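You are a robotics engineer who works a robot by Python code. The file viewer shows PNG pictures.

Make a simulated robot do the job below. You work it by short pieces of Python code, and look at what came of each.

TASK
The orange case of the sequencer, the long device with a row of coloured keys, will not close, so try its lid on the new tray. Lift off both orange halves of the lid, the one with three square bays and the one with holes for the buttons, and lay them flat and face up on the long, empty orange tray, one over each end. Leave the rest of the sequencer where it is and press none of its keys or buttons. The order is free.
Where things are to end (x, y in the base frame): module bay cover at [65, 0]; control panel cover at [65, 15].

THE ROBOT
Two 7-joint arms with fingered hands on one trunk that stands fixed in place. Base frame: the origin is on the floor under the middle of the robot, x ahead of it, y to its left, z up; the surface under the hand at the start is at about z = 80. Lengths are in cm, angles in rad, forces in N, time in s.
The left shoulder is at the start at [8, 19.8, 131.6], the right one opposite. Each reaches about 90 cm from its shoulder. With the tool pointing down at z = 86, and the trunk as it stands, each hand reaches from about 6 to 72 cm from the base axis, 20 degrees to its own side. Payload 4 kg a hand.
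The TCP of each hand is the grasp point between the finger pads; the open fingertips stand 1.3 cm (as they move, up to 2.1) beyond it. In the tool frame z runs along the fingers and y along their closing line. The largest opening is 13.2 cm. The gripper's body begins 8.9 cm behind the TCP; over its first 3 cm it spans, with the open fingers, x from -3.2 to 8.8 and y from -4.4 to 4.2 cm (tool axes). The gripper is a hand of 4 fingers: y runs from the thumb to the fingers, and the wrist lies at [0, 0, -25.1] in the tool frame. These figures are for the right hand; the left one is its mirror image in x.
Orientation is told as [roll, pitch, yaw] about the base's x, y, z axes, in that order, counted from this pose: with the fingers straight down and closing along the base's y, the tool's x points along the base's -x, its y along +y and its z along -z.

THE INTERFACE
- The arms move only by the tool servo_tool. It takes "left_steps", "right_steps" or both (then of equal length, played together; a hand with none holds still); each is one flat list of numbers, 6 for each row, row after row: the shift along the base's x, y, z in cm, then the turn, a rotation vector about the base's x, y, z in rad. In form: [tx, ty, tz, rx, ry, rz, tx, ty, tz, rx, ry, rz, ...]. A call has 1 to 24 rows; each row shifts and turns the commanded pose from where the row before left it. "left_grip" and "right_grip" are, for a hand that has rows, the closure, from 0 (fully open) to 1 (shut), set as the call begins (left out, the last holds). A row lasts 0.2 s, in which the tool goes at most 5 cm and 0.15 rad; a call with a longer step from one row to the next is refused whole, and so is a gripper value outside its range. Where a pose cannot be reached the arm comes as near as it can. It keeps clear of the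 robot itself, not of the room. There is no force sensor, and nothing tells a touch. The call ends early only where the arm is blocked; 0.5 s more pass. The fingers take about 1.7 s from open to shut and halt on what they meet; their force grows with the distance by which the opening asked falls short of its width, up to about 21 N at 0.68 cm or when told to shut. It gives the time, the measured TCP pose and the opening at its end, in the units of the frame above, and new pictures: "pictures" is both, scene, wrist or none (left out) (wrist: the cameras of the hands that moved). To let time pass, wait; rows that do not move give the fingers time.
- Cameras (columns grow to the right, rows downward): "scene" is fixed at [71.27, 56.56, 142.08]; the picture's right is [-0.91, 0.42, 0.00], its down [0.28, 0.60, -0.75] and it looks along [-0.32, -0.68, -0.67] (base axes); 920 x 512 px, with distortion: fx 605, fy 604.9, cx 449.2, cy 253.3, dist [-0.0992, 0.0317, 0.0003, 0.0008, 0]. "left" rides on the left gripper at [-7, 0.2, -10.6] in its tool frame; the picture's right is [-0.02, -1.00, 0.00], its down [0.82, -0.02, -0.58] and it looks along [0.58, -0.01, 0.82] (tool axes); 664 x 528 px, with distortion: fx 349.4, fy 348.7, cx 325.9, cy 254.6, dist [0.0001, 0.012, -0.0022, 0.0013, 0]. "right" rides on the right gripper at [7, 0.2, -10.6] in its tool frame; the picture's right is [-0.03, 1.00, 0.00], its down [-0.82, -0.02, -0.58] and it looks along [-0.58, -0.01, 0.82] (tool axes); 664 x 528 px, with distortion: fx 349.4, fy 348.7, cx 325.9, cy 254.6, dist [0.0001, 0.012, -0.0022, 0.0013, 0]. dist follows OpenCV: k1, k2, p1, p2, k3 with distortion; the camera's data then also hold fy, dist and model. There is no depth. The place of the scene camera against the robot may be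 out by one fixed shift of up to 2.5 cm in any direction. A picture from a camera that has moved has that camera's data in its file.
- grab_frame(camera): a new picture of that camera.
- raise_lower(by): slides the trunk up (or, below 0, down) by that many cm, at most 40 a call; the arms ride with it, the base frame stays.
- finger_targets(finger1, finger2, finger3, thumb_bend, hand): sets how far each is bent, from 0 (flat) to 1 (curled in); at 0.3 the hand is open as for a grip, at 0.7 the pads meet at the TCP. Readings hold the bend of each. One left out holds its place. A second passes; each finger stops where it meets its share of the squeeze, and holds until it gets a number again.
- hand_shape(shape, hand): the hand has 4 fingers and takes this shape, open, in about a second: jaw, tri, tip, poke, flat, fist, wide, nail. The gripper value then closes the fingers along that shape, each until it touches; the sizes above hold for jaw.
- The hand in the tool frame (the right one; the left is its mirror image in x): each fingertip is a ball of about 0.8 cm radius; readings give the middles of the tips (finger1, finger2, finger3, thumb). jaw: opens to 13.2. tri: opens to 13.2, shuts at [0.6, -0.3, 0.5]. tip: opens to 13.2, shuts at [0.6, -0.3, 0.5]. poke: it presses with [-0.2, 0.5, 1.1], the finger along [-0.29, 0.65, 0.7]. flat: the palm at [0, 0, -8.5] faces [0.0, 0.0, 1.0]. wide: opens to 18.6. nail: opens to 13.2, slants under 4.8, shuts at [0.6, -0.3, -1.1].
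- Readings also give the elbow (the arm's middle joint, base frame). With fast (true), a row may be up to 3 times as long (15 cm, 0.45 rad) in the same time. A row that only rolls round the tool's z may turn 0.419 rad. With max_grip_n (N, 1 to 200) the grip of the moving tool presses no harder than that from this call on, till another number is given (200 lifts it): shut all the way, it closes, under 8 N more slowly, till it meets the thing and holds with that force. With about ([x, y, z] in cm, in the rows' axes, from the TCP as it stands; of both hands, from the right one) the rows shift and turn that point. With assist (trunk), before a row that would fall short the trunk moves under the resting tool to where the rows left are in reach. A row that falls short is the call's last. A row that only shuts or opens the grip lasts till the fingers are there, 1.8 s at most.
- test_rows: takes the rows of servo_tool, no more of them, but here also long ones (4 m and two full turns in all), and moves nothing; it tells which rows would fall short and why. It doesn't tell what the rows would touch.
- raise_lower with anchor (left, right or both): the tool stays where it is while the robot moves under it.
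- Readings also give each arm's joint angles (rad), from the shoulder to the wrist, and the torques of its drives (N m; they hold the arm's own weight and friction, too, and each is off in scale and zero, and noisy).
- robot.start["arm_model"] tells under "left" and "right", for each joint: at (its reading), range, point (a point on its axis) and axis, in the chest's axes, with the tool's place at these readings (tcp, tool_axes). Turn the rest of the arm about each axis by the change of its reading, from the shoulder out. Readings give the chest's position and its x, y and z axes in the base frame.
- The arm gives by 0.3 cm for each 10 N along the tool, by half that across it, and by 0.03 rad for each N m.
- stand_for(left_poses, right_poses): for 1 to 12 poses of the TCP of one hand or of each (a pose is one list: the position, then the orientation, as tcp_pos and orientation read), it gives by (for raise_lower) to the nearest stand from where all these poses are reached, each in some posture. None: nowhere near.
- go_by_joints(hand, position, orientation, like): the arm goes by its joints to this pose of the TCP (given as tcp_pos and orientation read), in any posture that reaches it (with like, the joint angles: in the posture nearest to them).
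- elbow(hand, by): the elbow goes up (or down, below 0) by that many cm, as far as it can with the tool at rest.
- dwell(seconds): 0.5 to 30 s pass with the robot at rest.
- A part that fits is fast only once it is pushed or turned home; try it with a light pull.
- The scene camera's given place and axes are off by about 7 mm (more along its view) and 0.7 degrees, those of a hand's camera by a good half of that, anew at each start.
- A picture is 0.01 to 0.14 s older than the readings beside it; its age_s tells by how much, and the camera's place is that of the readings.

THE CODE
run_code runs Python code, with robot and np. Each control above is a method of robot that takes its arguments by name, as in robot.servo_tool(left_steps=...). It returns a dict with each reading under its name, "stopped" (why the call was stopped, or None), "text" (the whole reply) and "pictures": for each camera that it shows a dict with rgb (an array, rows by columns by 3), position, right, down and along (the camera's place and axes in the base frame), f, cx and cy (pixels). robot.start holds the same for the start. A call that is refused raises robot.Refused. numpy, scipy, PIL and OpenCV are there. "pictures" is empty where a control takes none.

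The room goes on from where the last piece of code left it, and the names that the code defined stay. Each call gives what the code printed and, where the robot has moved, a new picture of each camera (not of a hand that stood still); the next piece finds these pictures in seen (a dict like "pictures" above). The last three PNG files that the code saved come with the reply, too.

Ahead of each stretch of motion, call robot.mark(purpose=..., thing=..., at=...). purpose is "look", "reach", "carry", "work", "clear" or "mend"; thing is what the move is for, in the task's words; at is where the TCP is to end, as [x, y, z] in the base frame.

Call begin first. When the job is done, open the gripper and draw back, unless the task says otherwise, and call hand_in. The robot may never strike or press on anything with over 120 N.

Request:
begin()

```text
The code runs in /workdir/runs/start0.
t: 0.0
left_tcp_pos: [32.37, 21.61, 97.34]
left_orientation: [0.0, 0.002, 0.001]
left_width: 13.18
left_shape: jaw
left_bend: [0.3, 0.3, 0.3, 0.3]
left_fingertips: [[-1.78, 7.3, 0.44], [1.8, 7.35, 0.42], [1.83, -7.45, 0.58], [-1.83, -7.36, 0.52]]
left_joint angles: [0.075, -1.164, 1.635, 1.578, 1.248, -2.81, 2.742]
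left_joint torques: [-1.22, 2.03, 9.84, 6.45, -0.01, -0.01, 0.14]
left_elbow: [3.48, 19.3, 111.54]
right_tcp_pos: [62.29, -13.03, 107.68]
right_orientation: [0.001, 0.001, -0.001]
right_width: 13.16
right_shape: jaw
right_bend: [0.3, 0.3, 0.3, 0.3]
right_fingertips: [[1.84, 7.47, 0.5], [-1.81, 7.4, 0.56], [-1.8, -7.43, 0.54], [1.75, -7.36, 0.5]]
right_joint angles: [-0.124, 0.574, 1.033, 0.456, 1.845, 2.862, 0.398]
right_joint torques: [1.47, 18.21, 12.09, 7.8, -0.04, 0.05, 0.19]
right_elbow: [33.39, -16.32, 121.75]
trunk travel left (down, up): [-72.5, 11.5]
chest position: [0.24, -0.02, 131.62]
chest axes: [[1.0, 0.0, -0.002], [0.0, 1.0, -0.0002], [0.002, 0.0002, 1.0]]
at 0 s; pictures: scene, right, left
```

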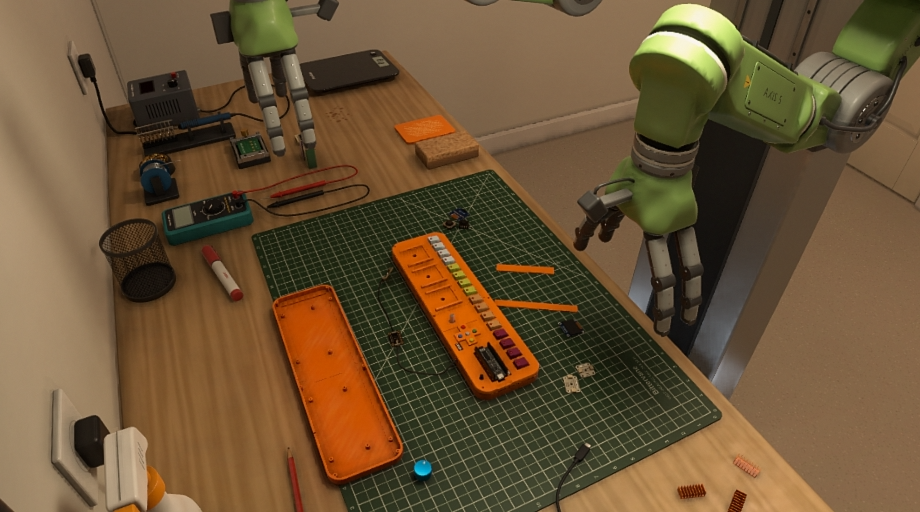

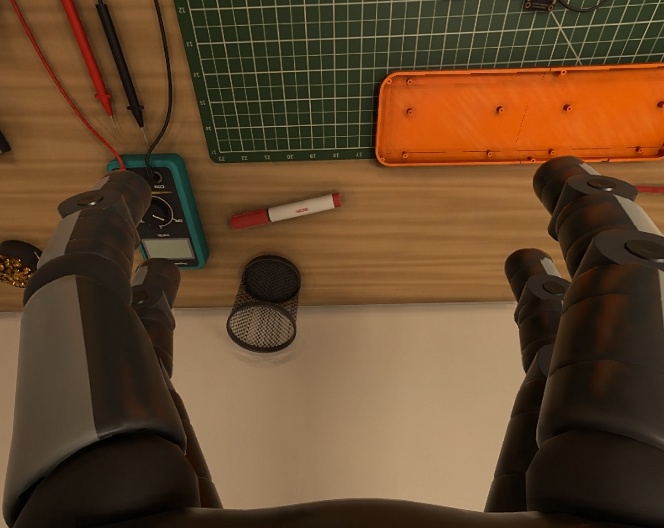

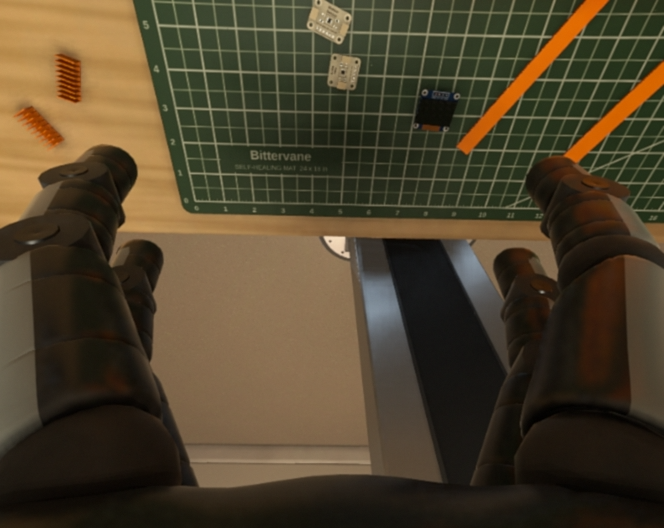

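```python
import cv2, json
from PIL import Image
S=robot.start
print(S.keys())
for k,v in S['pictures'].items():
    print(k,{a:(b if a!='rgb' else b.shape) for a,b in v.items()})
print(S['arm_model'])
def crop(img,x0,y0,x1,y1,s,name):
    c=img[y0:y1,x0:x1]
    c=cv2.resize(c,None,fx=s,fy=s,interpolation=cv2.INTER_CUBIC)
    Image.fromarray(c).save(name)
sc=S['pictures']['scene']['rgb']
crop(sc,370,215,570,415,5,'a.png')
crop(sc,255,270,435,500,4,'b.png')
crop(S['pictures']['right']['rgb'],360,0,664,200,4,'c.png')
```

```text
dict_keys(['stopped', 'text', 't', 'left_tcp_pos', 'left_orientation', 'left_width', 'left_shape', 'left_bend', 'left_fingertips', 'left_joint angles', 'left_joint torques', 'left_elbow', 'right_tcp_pos', 'right_orientation', 'right_width', 'right_shape', 'right_bend', 'right_fingertips', 'right_joint angles', 'right_joint torques', 'right_elbow', 'trunk travel left (down, up)', 'chest position', 'chest axes', 'pictures', 'arm_model'])
scene {'position': array([ 71.27,  56.56, 142.08]), 'right': array([-0.9059,  0.4235,  0.    ]), 'down': array([ 0.2818,  0.6029, -0.7464]), 'along': array([-0.3161, -0.6762, -0.6655]), 'f': 605.0, 'cx': 449.2, 'cy': 253.3, 'fy': 604.9, 'dist': array([-0.0992,  0.0317,  0.0003,  0.0008,  0.    ]), 'model': 'radial', 'age_s': 0.05, 'rgb': (512, 920, 3)}
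right {'position': array([ 55.12, -12.94, 118.15]), 'right': array([0.0254, 0.9997, 0.0016]), 'down': array([ 0.8161, -0.0216,  0.5775]), 'along': array([ 0.5773, -0.0134, -0.8163]), 'f': 349.4, 'cx': 325.9, 'cy': 254.6, 'fy': 348.7, 'dist': array([ 0.0001,  0.012 , -0.0022,  0.0013,  0.    ]), 'model': 'radial', 'age_s': 0.041, 'rgb': (528, 664, 3)}
left {'position': array([ 39.33,  21.9 , 107.92]), 'right': array([ 2.540e-02, -9.997e-01, -5.000e-04]), 'down': array([-0.816 , -0.021 ,  0.5776]), 'along': array([-0.5774, -0.0142, -0.8163]), 'f': 349.4, 'cx': 325.9, 'cy': 254.6, 'fy': 348.7, 'dist': array([ 0.0001,  0.012 , -0.0022,  0.0013,  0.    ]), 'model': 'radial', 'age_s': 0.022, 'rgb': (528, 664, 3)}
{'left': {'at': [0.07575, -1.16413, 1.63537, 1.57813, 1.24791, -2.81068, 2.74278], 'range': [[-1.8675, 1.8675], [-1.15192, 2.16421], [-0.45379, 1.65806], [0.03491, 2.56563], [-2.86234, 2.86234], [-2.86234, 2.86234], [-3.00197, 3.00197]], 'point': [[7.72, 19.72, 10.04], [7.74, 19.73, 0.03], [-7.63, 18.56, -6.64], [3.2, 19.38, -19.95], [13.5, 20.16, -18.63], [31.84, 21.56, -9.03], [31.87, 21.56, -16.03]], 'axis': [[-0.002, -0.0002, 1.0], [0.0757, -0.9971, -0.0001], [0.0757, -0.9971, -0.0001], [0.0757, -0.9971, -0.0001], [-0.8842, -0.0671, -0.4624], [-0.8, -0.3364, 0.4969], [-0.0037, -0.0009, 1.0]], 'slides': [False, False, False, False, False, False, False], 'tcp': [31.93, 21.58, -34.17], 'tool_axes': [[-1.0, 0.0005, -0.0037], [0.0005, 1.0, 0.0009], [0.0037, 0.0009, -1.0]]}, 'right': {'at': [-0.12357, 0.57439, 1.03271, 0.45501, 1.84481, 2.86217, 0.39759], 'range': [[-1.8675, 1.8675], [-1.15192, 2.16421], [-0.45379, 1.65806], [0.03491, 2.56563], [-2.86234, 2.86234], [-2.86234, 2.86234], [-3.00197, 3.00197]], 'point': [[7.72, -19.78, 10.03], [7.74, -19.78, 0.03], [16.82,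 -18.65, -14.06], [33.34, -16.6, -9.81], [43.57, -15.33, -8.36], [61.7, -13.07, 1.46], [61.72, -13.07, -5.54]], 'axis': [[0.002, 0.0002, -1.0], [0.1233, -0.9924, 0.0], [0.1233, -0.9924, 0.0], [0.1233, -0.9924, 0.0], [0.8741, 0.1086, 0.4735], [0.8, 0.3355, -0.4975], [0.0033, 0.0003, -1.0]], 'slides': [False, False, False, False, False, False, False], 'tcp': [61.78, -13.07, -23.67], 'tool_axes': [[-1.0, 0.0, -0.0032], [0.0, 1.0, 0.0003], [0.0033, 0.0003, -1.0]]}}
at 0 s; pictures: a.png, b.png, c.png
```

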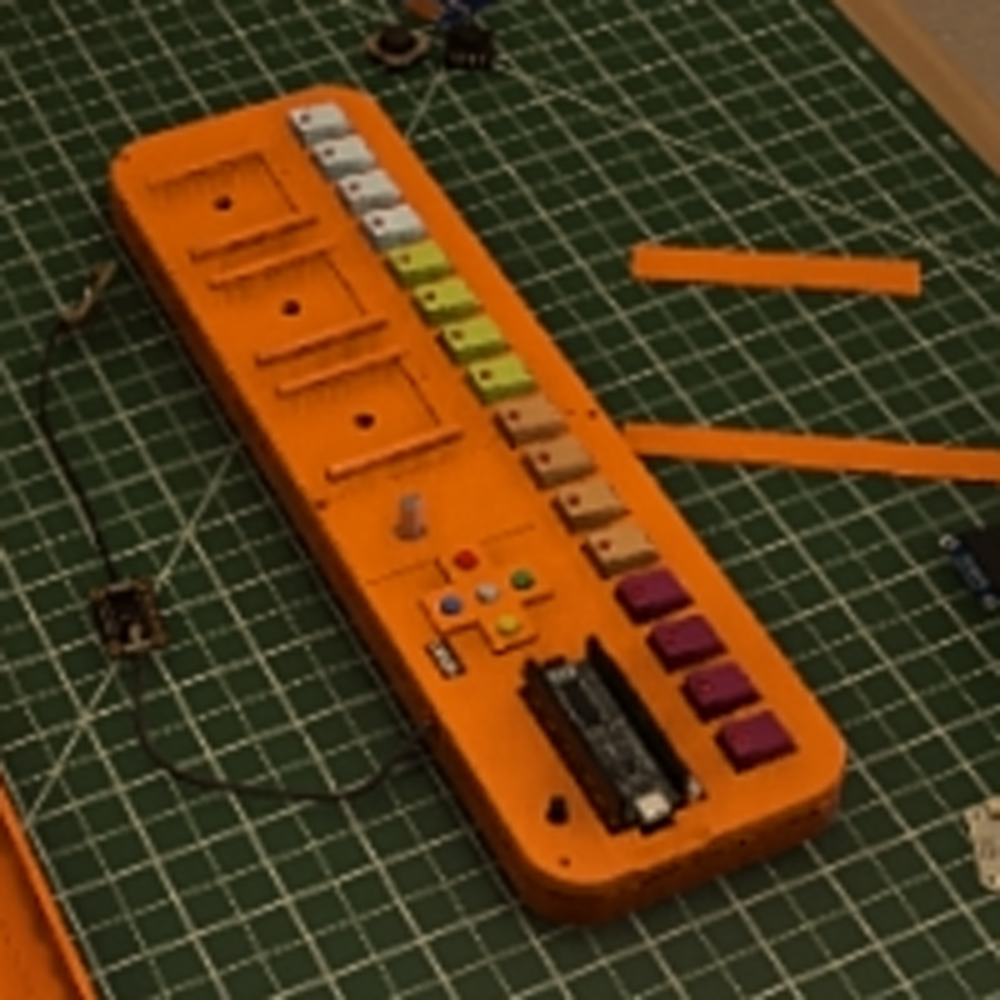

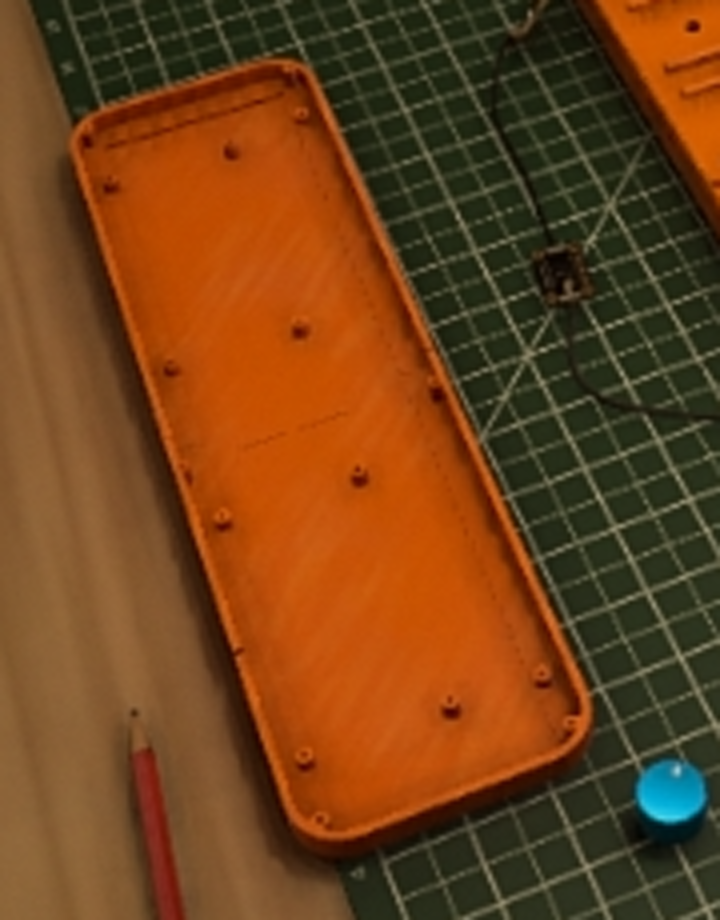

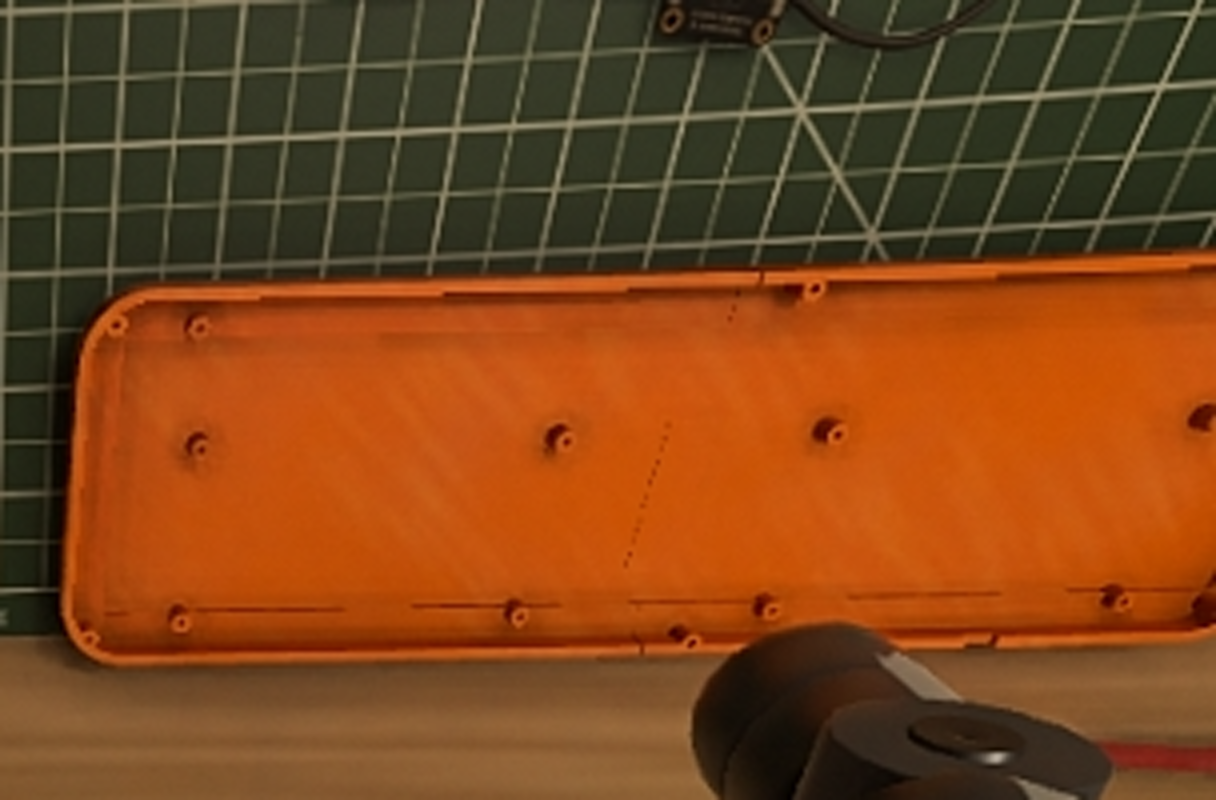

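```python
def K(c): return np.array([[c['f'],0,c['cx']],[0,c.get('fy',c['f']),c['cy']],[0,0,1.]])
def Rm(c): return np.array([c['right'],c['down'],c['along']],float)
def ray(c,uv):
    p=cv2.undistortPoints(np.array([[uv]],float),K(c),np.array(c['dist'],float))[0,0]
    d=Rm(c).T@np.array([p[0],p[1],1.]); return d/np.linalg.norm(d)
def onz(c,uv,z):
    d=ray(c,uv); p=np.array(c['position']); return p+d*(z-p[2])/d[2]
def proj(c,P):
    P=np.atleast_2d(np.array(P,float)); q=(P-np.array(c['position']))@Rm(c).T
    uv,_=cv2.projectPoints(q,np.zeros(3),np.zeros(3),K(c),np.array(c['dist'],float))
    return uv[:,0]
def tri(obs):
    A=np.zeros((3,3));b=np.zeros(3)
    for c,uv in obs:
        d=ray(c,uv);M=np.eye(3)-np.outer(d,d);A+=M;b+=M@np.array(c['position'])
    P=np.linalg.solve(A,b)
    return P,[np.round(proj(c,P)[0]-uv,1) for c,uv in obs]
def ortho(c,z,x0,x1,y0,y1,s=30,name=None,grid=True):
    # image: rows = x increasing downward?, cols = y increasing
    xs=np.arange(x0,x1,1/s);ys=np.arange(y0,y1,1/s)
    X,Y=np.meshgrid(xs,ys,indexing='ij')
    P=np.stack([X.ravel(),Y.ravel(),np.full(X.size,z)],1)
    q=(P-np.array(c['position']))@Rm(c).T
    a=q[:,0]/q[:,2];b=q[:,1]/q[:,2];r2=a*a+b*b;k1,k2,p1,p2,k3=c['dist']
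    rad=1+k1*r2+k2*r2*r2+k3*r2**3
    u=(a*rad+2*p1*a*b+p2*(r2+2*a*a))*c['f']+c['cx'];v=(b*rad+p1*(r2+2*b*b)+2*p2*a*b)*c['fy']+c['cy']
    im=cv2.remap(c['rgb'],u.reshape(X.shape).astype('f4'),v.reshape(X.shape).astype('f4'),cv2.INTER_CUBIC)
    im=np.ascontiguousarray(im)
    if grid:
        for x in range(int(np.ceil(x0)),int(x1)+1):
            r=int((x-x0)*s); cv2.line(im,(0,r),(12 if x%5 else 25,r),(255,255,255),1)
            if x%5==0: cv2.putText(im,str(x),(26,r+4),0,0.5,(0,255,255),1)
        for y in range(int(np.ceil(y0)),int(y1)+1):
            r=int((y-y0)*s); cv2.line(im,(r,0),(r,12 if y%5 else 25),(255,255,255),1)
            if y%5==0: cv2.putText(im,str(y),(r-8,40),0,0.5,(0,255,255),1)
    if name: Image.fromarray(im).save(name)
    return im
P0=S['pictures']; c0=P0['scene']; r0=P0['right']; l0=P0['left']
ortho(c0,80,25,80,-20,40,18,'a.png')
ortho(r0,80,25,80,-20,40,18,'b.png')
ortho(l0,80,25,80,-20,40,18,'c.png');
```

```text
at 0 s; pictures: a.png, b.png, c.png
```

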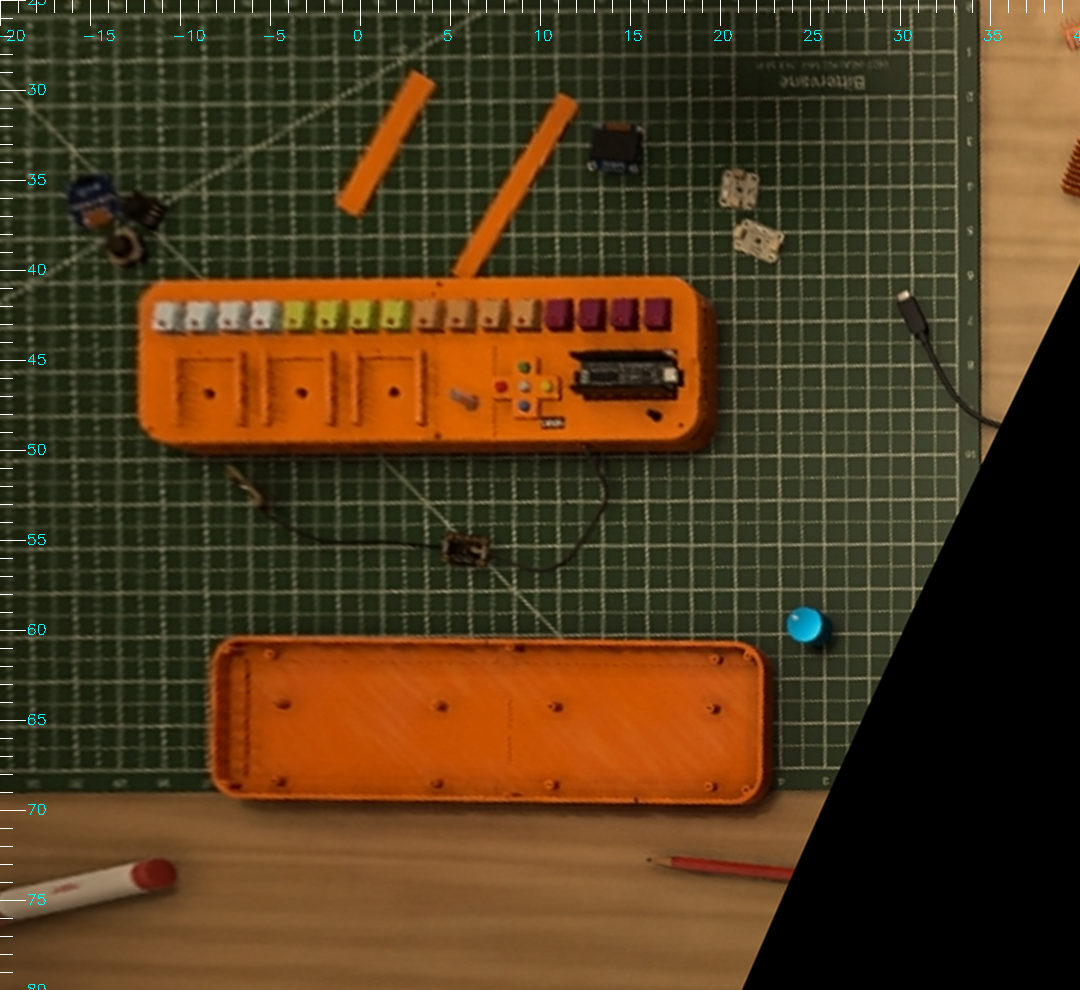

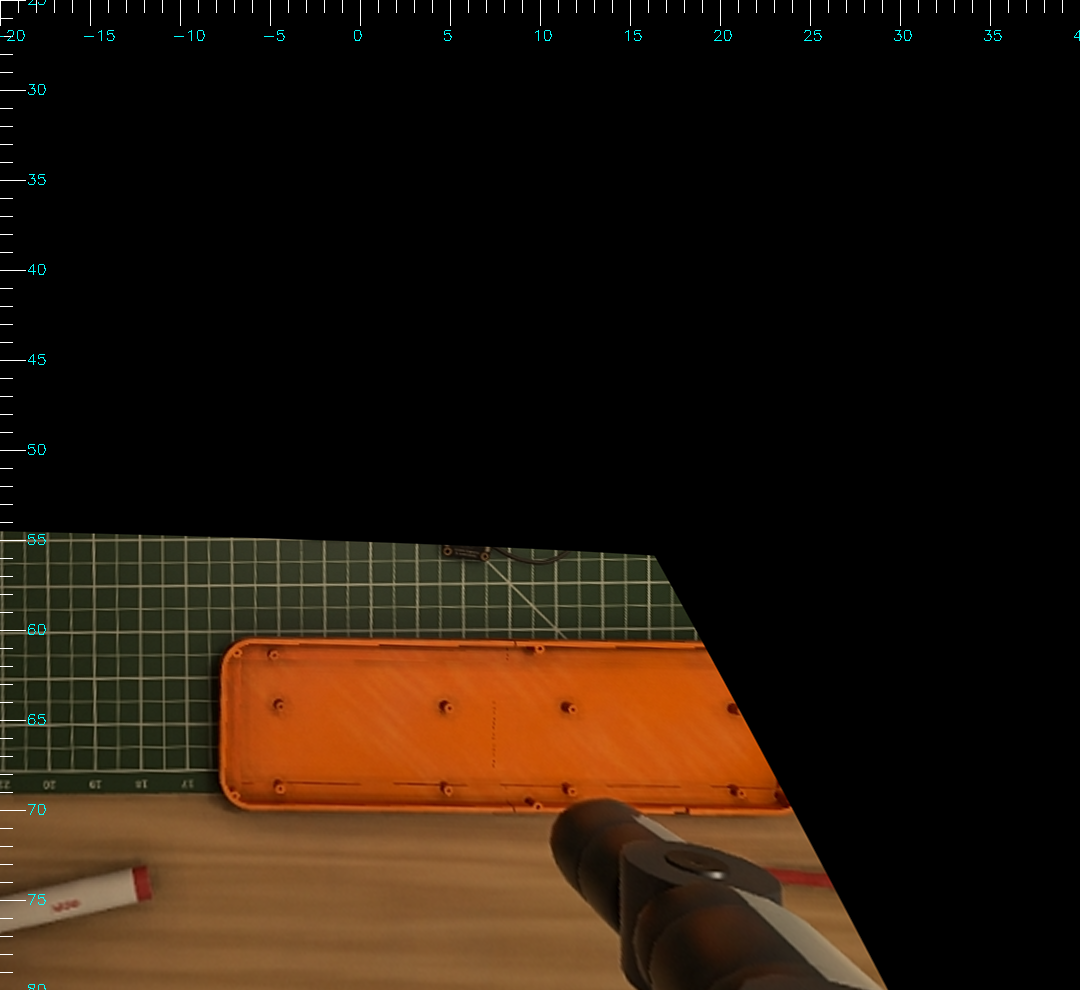

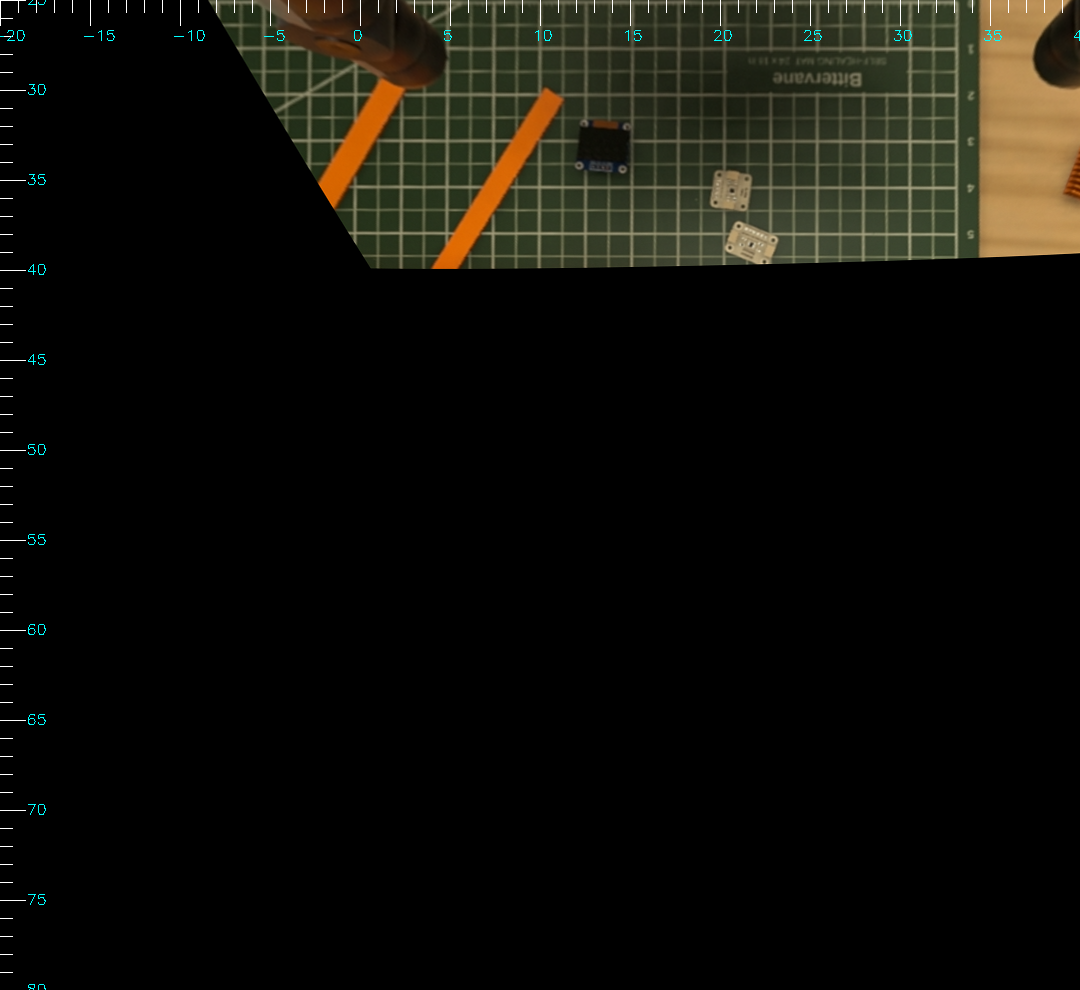

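```python
fr=[robot.grab_frame(camera='scene') for i in range(8)]
print(fr[0].keys())
ims=[f['pictures']['scene']['rgb'].astype(float) for f in fr]
print([np.abs(i-ims[0]).mean() for i in ims])
avg=np.mean(ims,0)
def cropf(img,x0,y0,x1,y1,s,name,g=1.0):
    c=img[y0:y1,x0:x1].astype('f4')
    c=cv2.resize(c,None,fx=s,fy=s,interpolation=cv2.INTER_LANCZOS4)
    c=255*(np.clip(c,0,255)/255)**g
    Image.fromarray(c.astype('u1')).save(name)
cropf(avg,430,310,550,410,9,'a.png',0.7)
cropf(avg,380,225,500,345,8,'b.png',0.7)
```

```text
dict_keys(['stopped', 'text', 'taken', 'pictures'])
[np.float64(0.0), np.float64(0.7959423120471014), np.float64(0.7953365602355073), np.float64(0.7943677819293479), np.float64(0.7964320086050725), np.float64(0.7954469542572464), np.float64(0.7954780910326087), np.float64(0.7963102921195652)]
at 0 s; pictures: a.png, b.png
```

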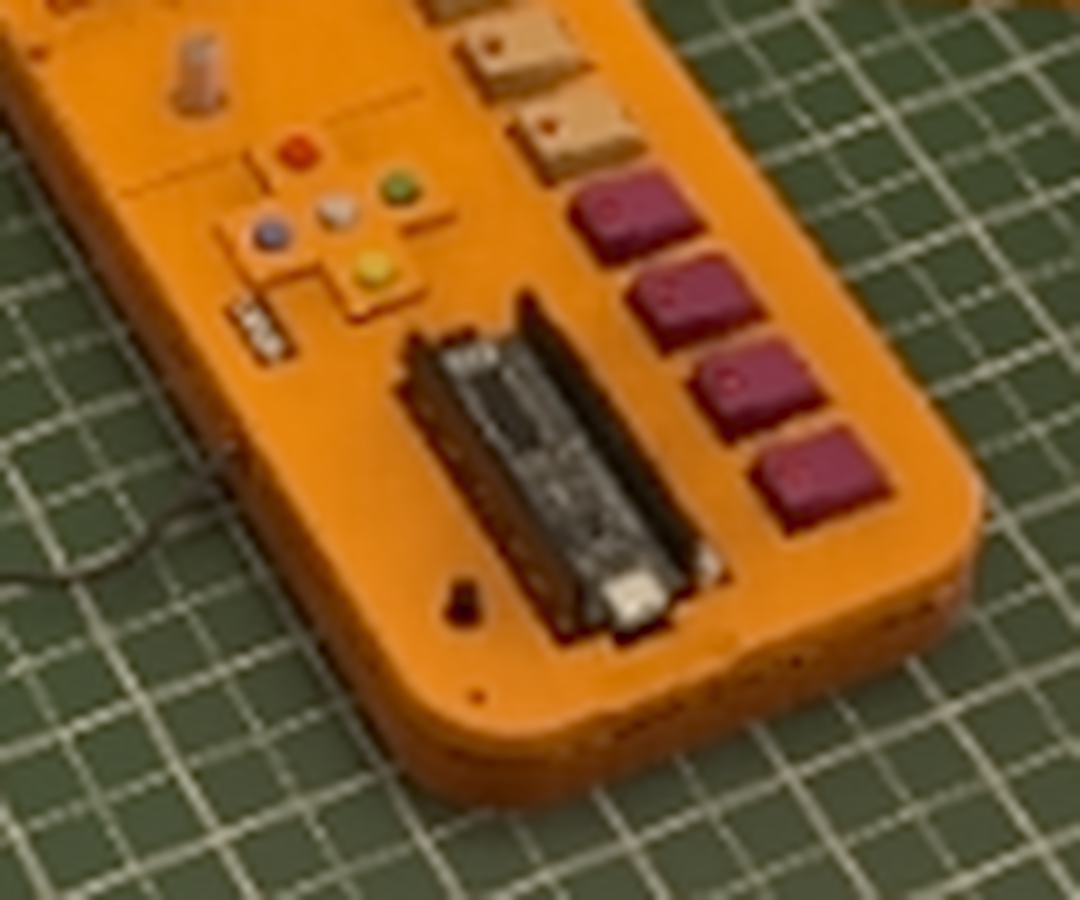

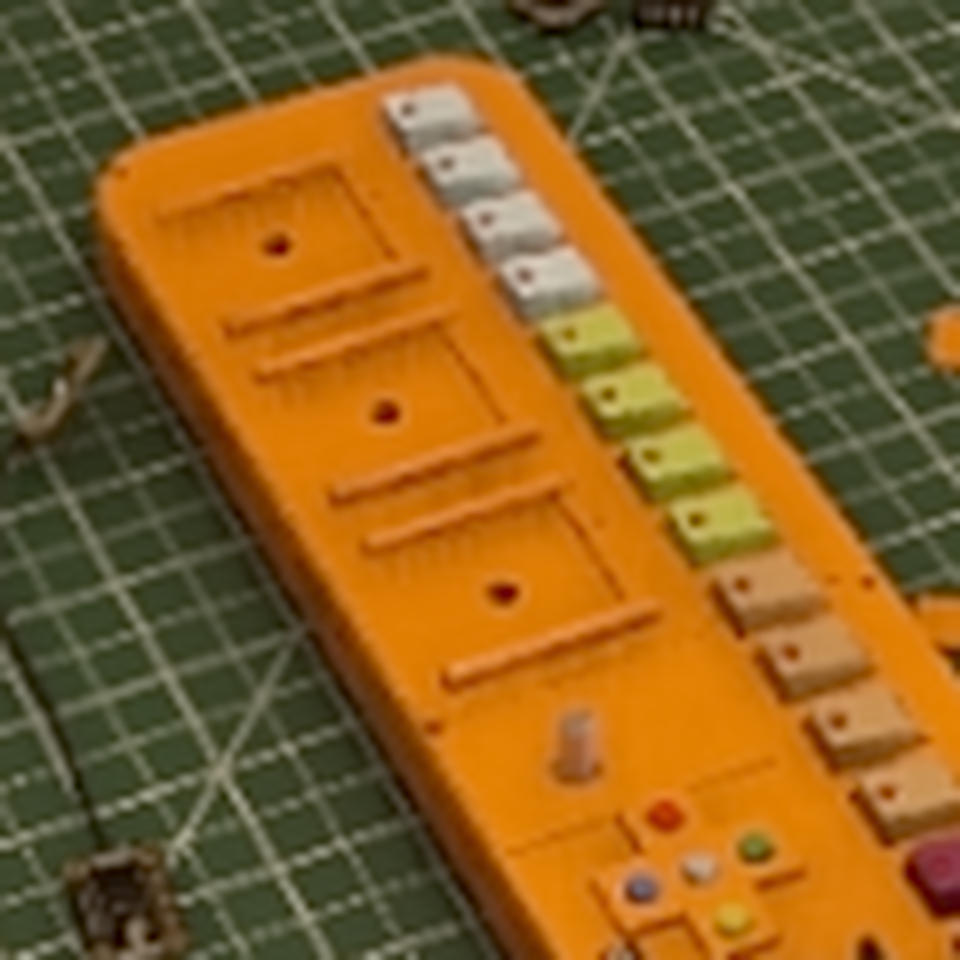

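```python
from scipy.spatial.transform import Rotation as Rot
from scipy.optimize import least_squares
c0=dict(c0); c0['rgb']=avg.round().astype('u1')
def matP(m,ij):
    ij=np.atleast_2d(ij).astype(float); x0,y0,th,z,s=m
    a=ij[:,0]*s; b=-ij[:,1]*s
    return np.stack([x0+np.cos(th)*a-np.sin(th)*b,y0+np.sin(th)*a+np.cos(th)*b,np.full(len(a),z)],1)
def detect(c,m,rad=0.55,thr=0.72):
    s=20;out=[]
    g=c['rgb'].astype('f4'); g=g[...,2]+g[...,1]*0.5   # lines are pale
    t=np.arange(-11,12)/s
    T=np.maximum(np.exp(-t[:,None]**2/(2*0.08**2)),np.exp(-t[None,:]**2/(2*0.08**2))).astype('f4')
    n=int(rad*s)+11; o=np.arange(-n,n+1)/s/m[4]
    H,W=g.shape
    for i in range(1,34):
        for j in range(1,46):
            P=matP(m,[i,j]); q=Rm(c)@(P[0]-c['position'])
            if q[2]<5 or np.hypot(q[0],q[1])/q[2]>1.25: continue
            u=proj(c,P)[0]
            if not(10<u[0]<W-10 and 10<u[1]<H-10): continue
            I,J=np.meshgrid(i+o[[0,-1]],j+o[[0,-1]],indexing='ij')
            uv=proj(c,matP(m,np.c_[I.ravel(),J.ravel()])).astype('f4')
            Hm=cv2.getPerspectiveTransform(np.array([[0,0],[2*n,0],[0,2*n],[2*n,2*n]],'f4'),uv)
            pa=cv2.warpPerspective(g,Hm,(2*n+1,2*n+1),flags=cv2.INTER_CUBIC|cv2.WARP_INVERSE_MAP)
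            r=cv2.matchTemplate(pa,T,cv2.TM_CCOEFF_NORMED)
            a,b=np.unravel_index(r.argmax(),r.shape)
            if r[a,b]<thr or a in(0,r.shape[0]-1) or b in (0,r.shape[1]-1): continue
            da=0.5*(r[a-1,b]-r[a+1,b])/(r[a-1,b]-2*r[a,b]+r[a+1,b]); db=0.5*(r[a,b-1]-r[a,b+1])/(r[a,b-1]-2*r[a,b]+r[a,b+1])
            w=Hm@np.array([b+db+11,a+da+11,1]); out.append([i,j,w[0]/w[2],w[1]/w[2]])
    return np.array(out)
def adj(c,d):
    c=dict(c); R=Rm(c); R2=Rot.from_rotvec(d[3:]).as_matrix()@R
    c['position']=np.array(c['position'])+R.T@d[:3]; c['right'],c['down'],c['along']=R2; return c
def pnp(c,m,D):
    f=lambda d:(proj(adj(c,d),matP(m,D[:,:2]))-D[:,2:]).ravel()
    r=least_squares(f,np.zeros(6),loss='soft_l1',f_scale=0.3,x_scale=[1,1,1,.02,.02,.02])
    return adj(c,r.x),r.x,np.median(np.abs(r.fun))
ortho(c0,80.3,20,72,0,38,22,'a.png');
print(robot.stand_for(right_poses=[[45.5,-2.5,82,0,0,1.57],[65,0,82,0,0,1.57],[65,0,90,0,0,1.57]],left_poses=[[45.5,13,82,0,0,-1.57],[65,15,82,0,0,-1.57],[65,15,90,0,0,-1.57]])['text'])
print(robot.test_rows(right_steps=[-17,0,-15,0,0,1.57, 0,10.5,-10.5,0,0,0, 0,0,6,0,0,0, 19.7,2.5,0,0,0,0, 0,0,-6,0,0,0])['text'])
print(robot.test_rows(left_steps=[13,-8,-5,0,0,1.57, 0,0,-10.5,0,0,0, 0,0,6,0,0,0, 19.7,2,0,0,0,0, 0,0,-6,0,0,0])['text'])
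print(robot.test_rows(left_steps=[13,-8,-5,0,0,-1.57, 0,0,-10.5,0,0,0, 0,0,6,0,0,0, 19.7,2,0,0,0,0, 0,0,-6,0,0,0])['text'])
```

```text
by: None
every row is in reach
right fingertips at the last pose, as now bent (base frame): [[57.4, -1.8, 81.7], [57.4, 1.8, 81.7], [72.2, 1.7, 81.7], [72.2, -1.9, 81.7]]
left hand would fall short: row 1, 2, 3, 4, 5 (row 1: joint 3, 7 at its end (1 is at the shoulder); short by 12.7 cm and 1.239 rad; another posture of the arm reaches the last pose; with assist the robot looks for a place from which the rows are in reach)
left fingertips at the last pose, as now bent (base frame): [[57.5, 17.4, 81.3], [57.5, 13.8, 81.3], [72.3, 13.8, 81.3], [72.3, 17.4, 81.3]]
every row is in reach
left fingertips at the last pose, as now bent (base frame): [[72.3, 13.8, 81.3], [72.3, 17.4, 81.3], [57.5, 17.4, 81.3], [57.5, 13.8, 81.3]]
at 0 s; pictures: scene, a.png
```

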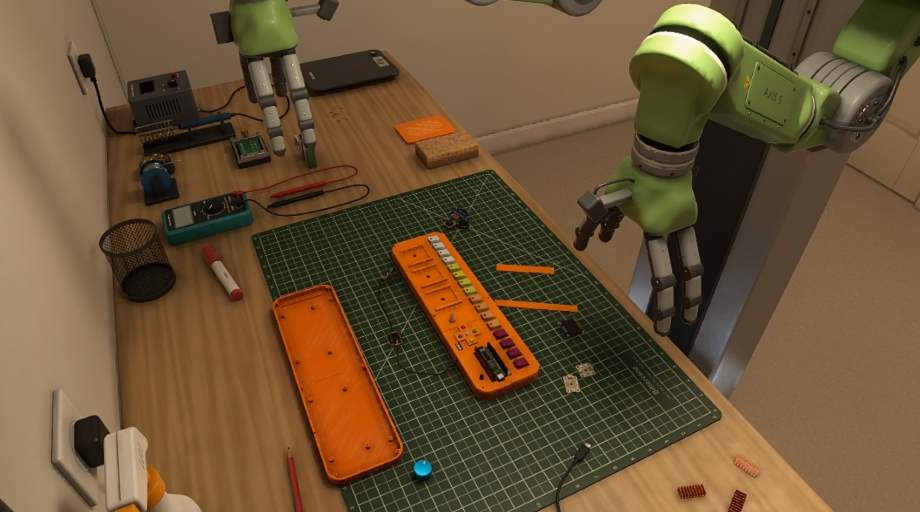

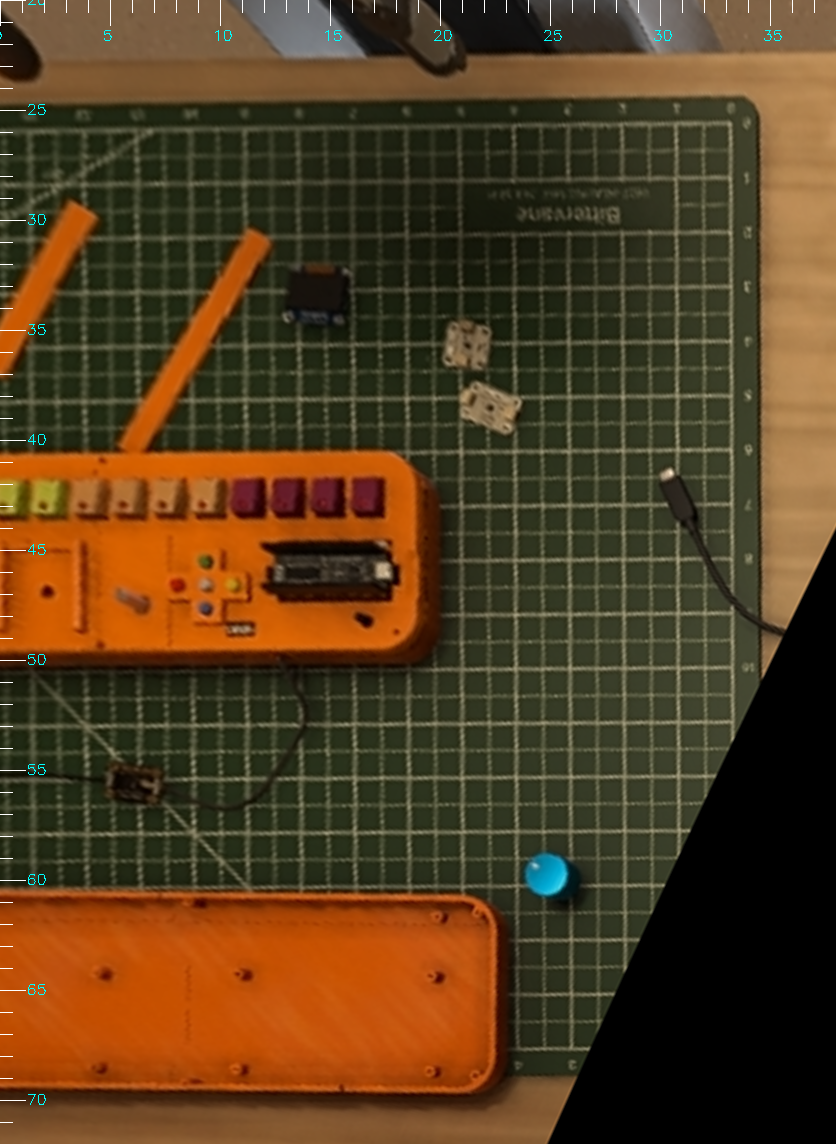

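```python
def fitcam(c,m,iters=3,thr=0.7):
    cc=c
    for k in range(iters):
        D=detect(cc,m,thr=thr)
        cc,d,e=pnp(cc,m,D)
    res=np.linalg.norm(proj(cc,matP(m,D[:,:2]))-D[:,2:],axis=1)
    D=D[res<0.9]; cc,d,e=pnp(cc,m,D)
    print(len(D),'med',round(e,3),'dpos',np.round(cc['position']-c['position'],2),'drot',np.round(Rot.from_matrix(Rm(cc).T@Rm(c)).as_rotvec(),4))
    return cc,D
m0=np.array([25.0,33.1,0,80.2,1.27])
# scene: seed from hand-read points
seed=[(0,0,25.6,33.25),(10,0,37.9,33.35),(20,0,50.25,33.4),(0,20,25.95,8.6),(20,10,50.3,21.05),(28,8,60.25,23.5),(28,18,60.3,11.3)]
D=np.array([[i,j,*proj(c0,[x,y,80.3])[0]] for i,j,x,y in seed])
cs,d,e=pnp(c0,m0,D);print(d,e)
cs,Ds=fitcam(cs,m0); print(cs['position']-c0['position'],Rot.from_matrix(Rm(cs).T@Rm(c0)).as_rotvec())
lc,Dl=fitcam(l0,m0)
r1=dict(r0); r1['position']=r0['position']+np.array([0.3,-0.5,0])
rc,Dr=fitcam(r1,m0); print(rc['position']-r0['position'])
a=ortho(cs,80.2,22,72,-30,37,15);b=ortho(rc,80.2,22,72,-30,37,15);c_=ortho(lc,80.2,22,72,-30,37,15)
Image.fromarray(a).save('a.png');Image.fromarray(np.maximum(b,c_)).save('b.png')
```

```text
[-0.9849215  -0.33451731 -1.56697658 -0.00679071 -0.00830489 -0.00281512] 0.19306318207020468
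942 med 0.057 dpos [-0.64  0.65  0.11] drot [-0.006  -0.0075  0.0048]
[0.65479682 1.0955205  1.40606648] [-0.01072071 -0.00156414 -0.00332276]
235 med 0.068 dpos [-0.23  0.29 -0.18] drot [-0.0044  0.0019  0.0026]
176 med 0.059 dpos [ 0.33  0.34 -0.08] drot [-0.0049  0.0034 -0.0076]
[ 0.63389412 -0.16462084 -0.08428997]
at 0 s; pictures: a.png, b.png
```

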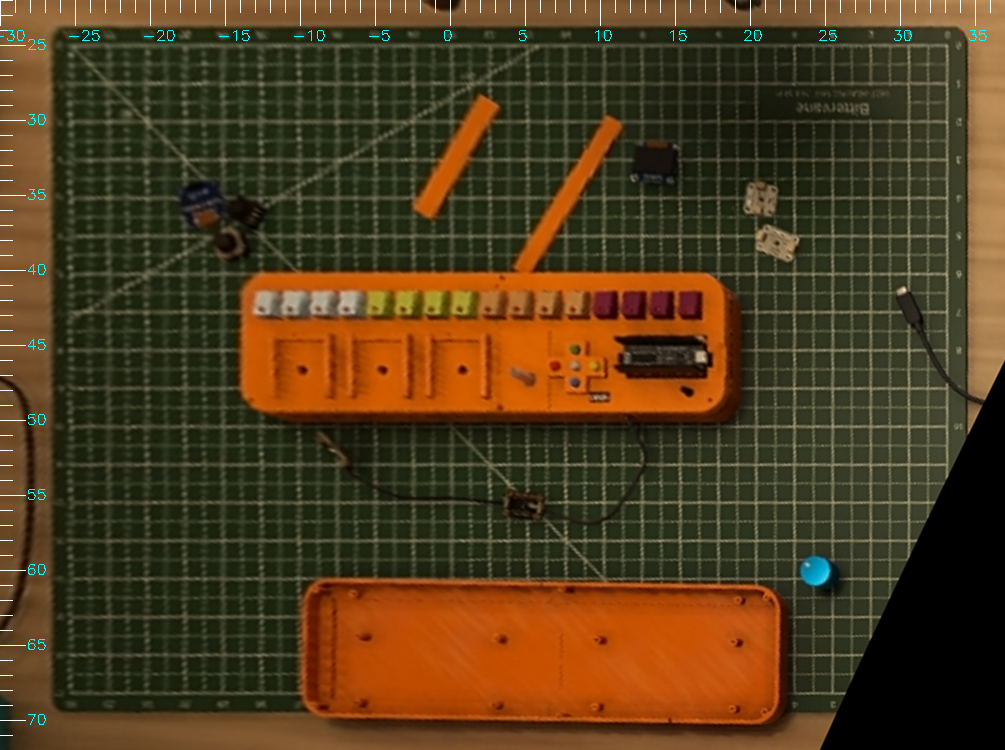

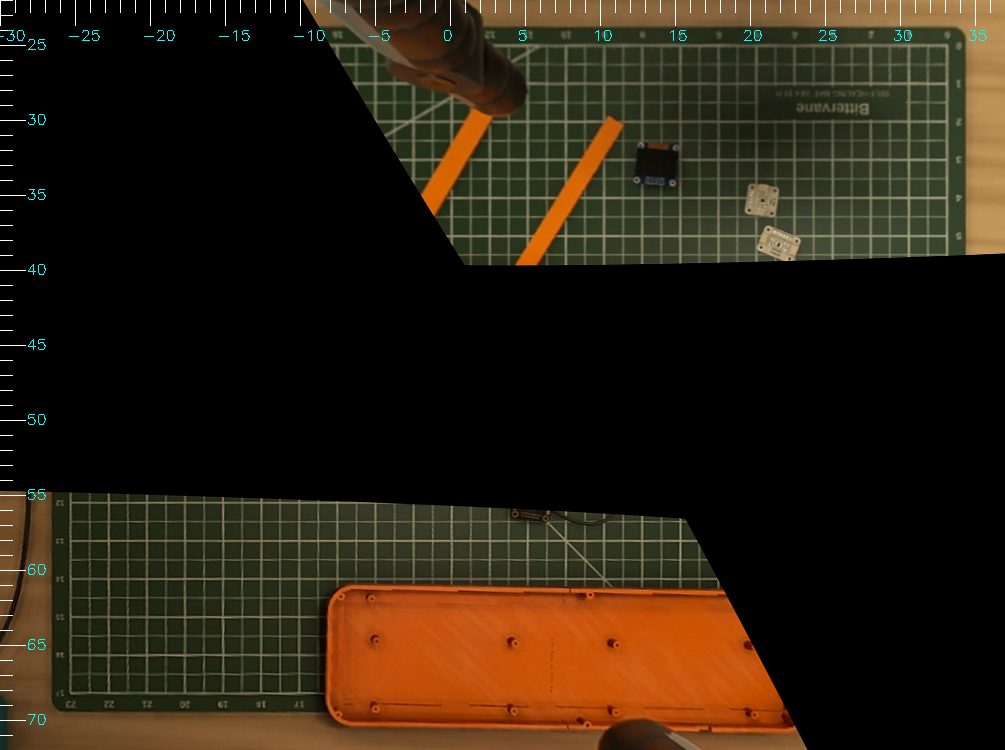

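```python
R0=np.diag([-1.,1,-1])
def Rtool(o): return Rot.from_euler('xyz',o).as_matrix()@R0
state={k:S[k] for k in S if k!='pictures'}
views=[]  # (hand, cam, reading)
views.append(('right',r0,dict(state)));views.append(('left',l0,dict(state)))
def upd(r,show=True):
    for k in r:
        if k not in('pictures','text'): state[k]=r[k]
    for h in('left','right'):
        if h in r.get('pictures',{}): views.append((h,r['pictures'][h],dict(state)))
    if show: print(r['text'])
    return r
def rows_to(hand,wps,ori=None,n=None,speed=3.5,start=None):
    p0=np.array(state[hand+'_tcp_pos'] if start is None else start,float)
    pts=np.vstack([p0,np.array(wps,float).reshape(-1,3)])
    rv=np.zeros(3) if ori is None else (Rot.from_euler('xyz',ori)*Rot.from_euler('xyz',state[hand+'_orientation']).inv()).as_rotvec()
    t=np.linspace(0,1,200)[:,None]
    from math import comb
    N=len(pts)-1
    B=sum(comb(N,k)*t**k*(1-t)**(N-k)*pts[k] for k in range(N+1))   # Bezier through the control points
    s=np.r_[0,np.cumsum(np.linalg.norm(np.diff(B,axis=0),axis=1))]
    if n is None: n=int(max(np.ceil(s[-1]/speed*1.25),np.ceil(np.linalg.norm(rv)/0.14*1.25),2))
    u=np.linspace(0,1,n+1); e=0.5*u+0.5*(3*u*u-2*u**3)
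    Q=np.stack([np.interp(e*s[-1],s,B[:,k]) for k in range(3)],1)
    return np.c_[np.diff(Q,axis=0),np.diff(e)[:,None]*rv]
rows=rows_to('right',[[48,-20,100],[45.3,-19,87.5]],[0,0,np.pi/2])
print(len(rows),robot.test_rows(right_steps=rows.ravel().tolist())['text'])
robot.mark(purpose='reach',thing='module bay cover',at=[45.3,-19,87.5])
r=upd(robot.servo_tool(right_steps=rows.ravel().tolist(),pictures='both'))
```

```text
15 every row is in reach
right fingertips at the last pose, as now bent (base frame): [[37.7, -20.8, 87.0], [37.7, -17.2, 87.0], [52.5, -17.2, 87.0], [52.5, -20.8, 87.0]]
t: 4.1
left_tcp_pos: [32.35, 21.63, 97.34]
left_orientation: [0.0, 0.003, 0.001]
left_width: 13.18
left_shape: jaw
left_bend: [0.3, 0.3, 0.3, 0.3]
left_fingertips: [[-1.78, 7.3, 0.44], [1.8, 7.35, 0.42], [1.83, -7.45, 0.58], [-1.83, -7.36, 0.52]]
left_joint angles: [0.077, -1.178, 1.669, 1.562, 1.258, -2.822, 2.752]
left_joint torques: [-1.27, 2.49, 10.0, 6.45, -0.01, -0.01, 0.11]
left_elbow: [3.41, 19.3, 111.59]
right_tcp_pos: [45.14, -18.88, 87.65]
right_orientation: [0.001, -0.008, 1.571]
right_width: 13.16
right_shape: jaw
right_bend: [0.3, 0.3, 0.3, 0.3]
right_fingertips: [[1.84, 7.47, 0.5], [-1.81, 7.4, 0.56], [-1.8, -7.43, 0.54], [1.75, -7.36, 0.5]]
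right_joint angles: [-0.017, -0.559, 1.459, 0.908, 2.327, 2.271, -0.805]
right_joint torques: [0.95, 7.4, 12.27, 7.83, -0.14, 0.08, 0.14]
right_elbow: [14.44, -19.58, 109.32]
right joints allow a turn about the tool's z of: [4.189, -2.269]
trunk travel left (down, up): [-72.5, 11.5]
chest position: [0.11, 0.11, 131.06]
chest axes: [[1.0, 0.0, -0.001], [0.0, 1.0, 0.0], [0.001, 0.0, 1.0]]
at 4 s; pictures: scene, right
```

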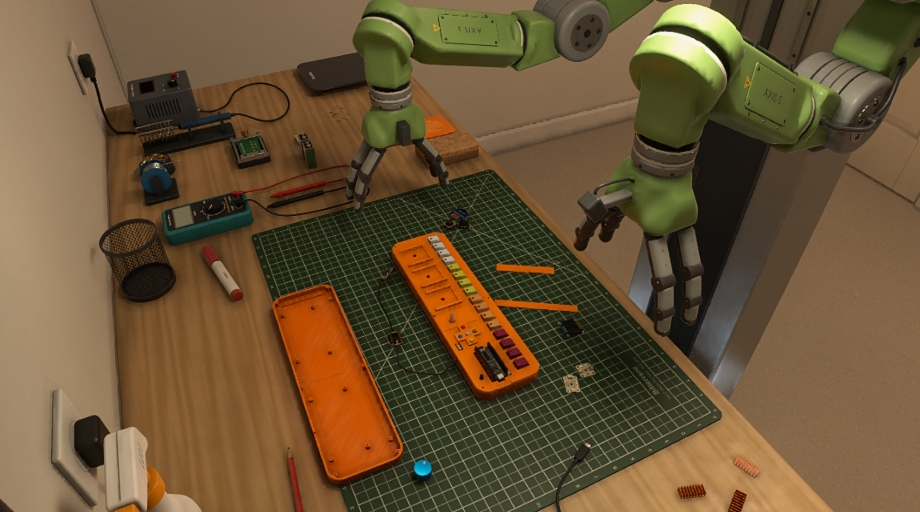

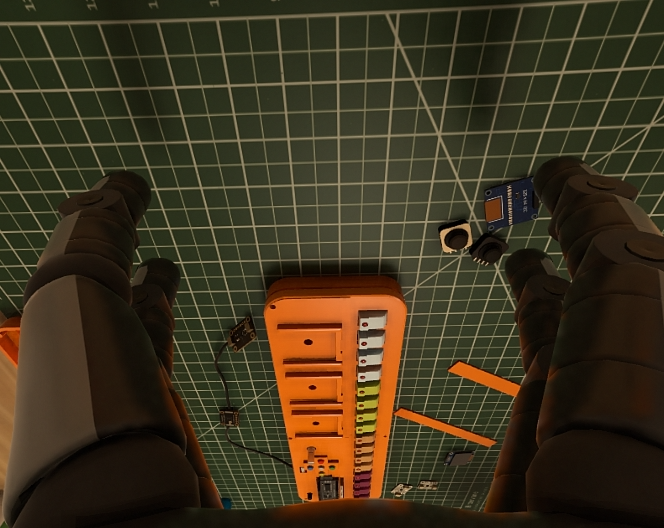

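```python
def avgframe(cam,n=6):
    fr=[robot.grab_frame(camera=cam)['pictures'][cam] for i in range(n)]
    c=dict(fr[-1]); c['rgb']=np.mean([f['rgb'].astype(float) for f in fr],0).round().astype('u1'); return c
r1=avgframe('right'); s1=avgframe('scene')
views[-1]=('right',r1,views[-1][2])
cropf(r1['rgb'],255,260,415,360,7,'a.png',0.6)
cropf(r1['rgb'],270,385,410,505,8,'b.png',0.8)
r1c,D1=fitcam(r1,m0)
ortho(r1c,81.8,37,54,-15,22,32,'c.png');
```

```text
548 med 0.098 dpos [-0.55  0.35 -0.22] drot [-0.0015 -0.0024 -0.0076]
at 4 s; pictures: a.png, b.png, c.png
```

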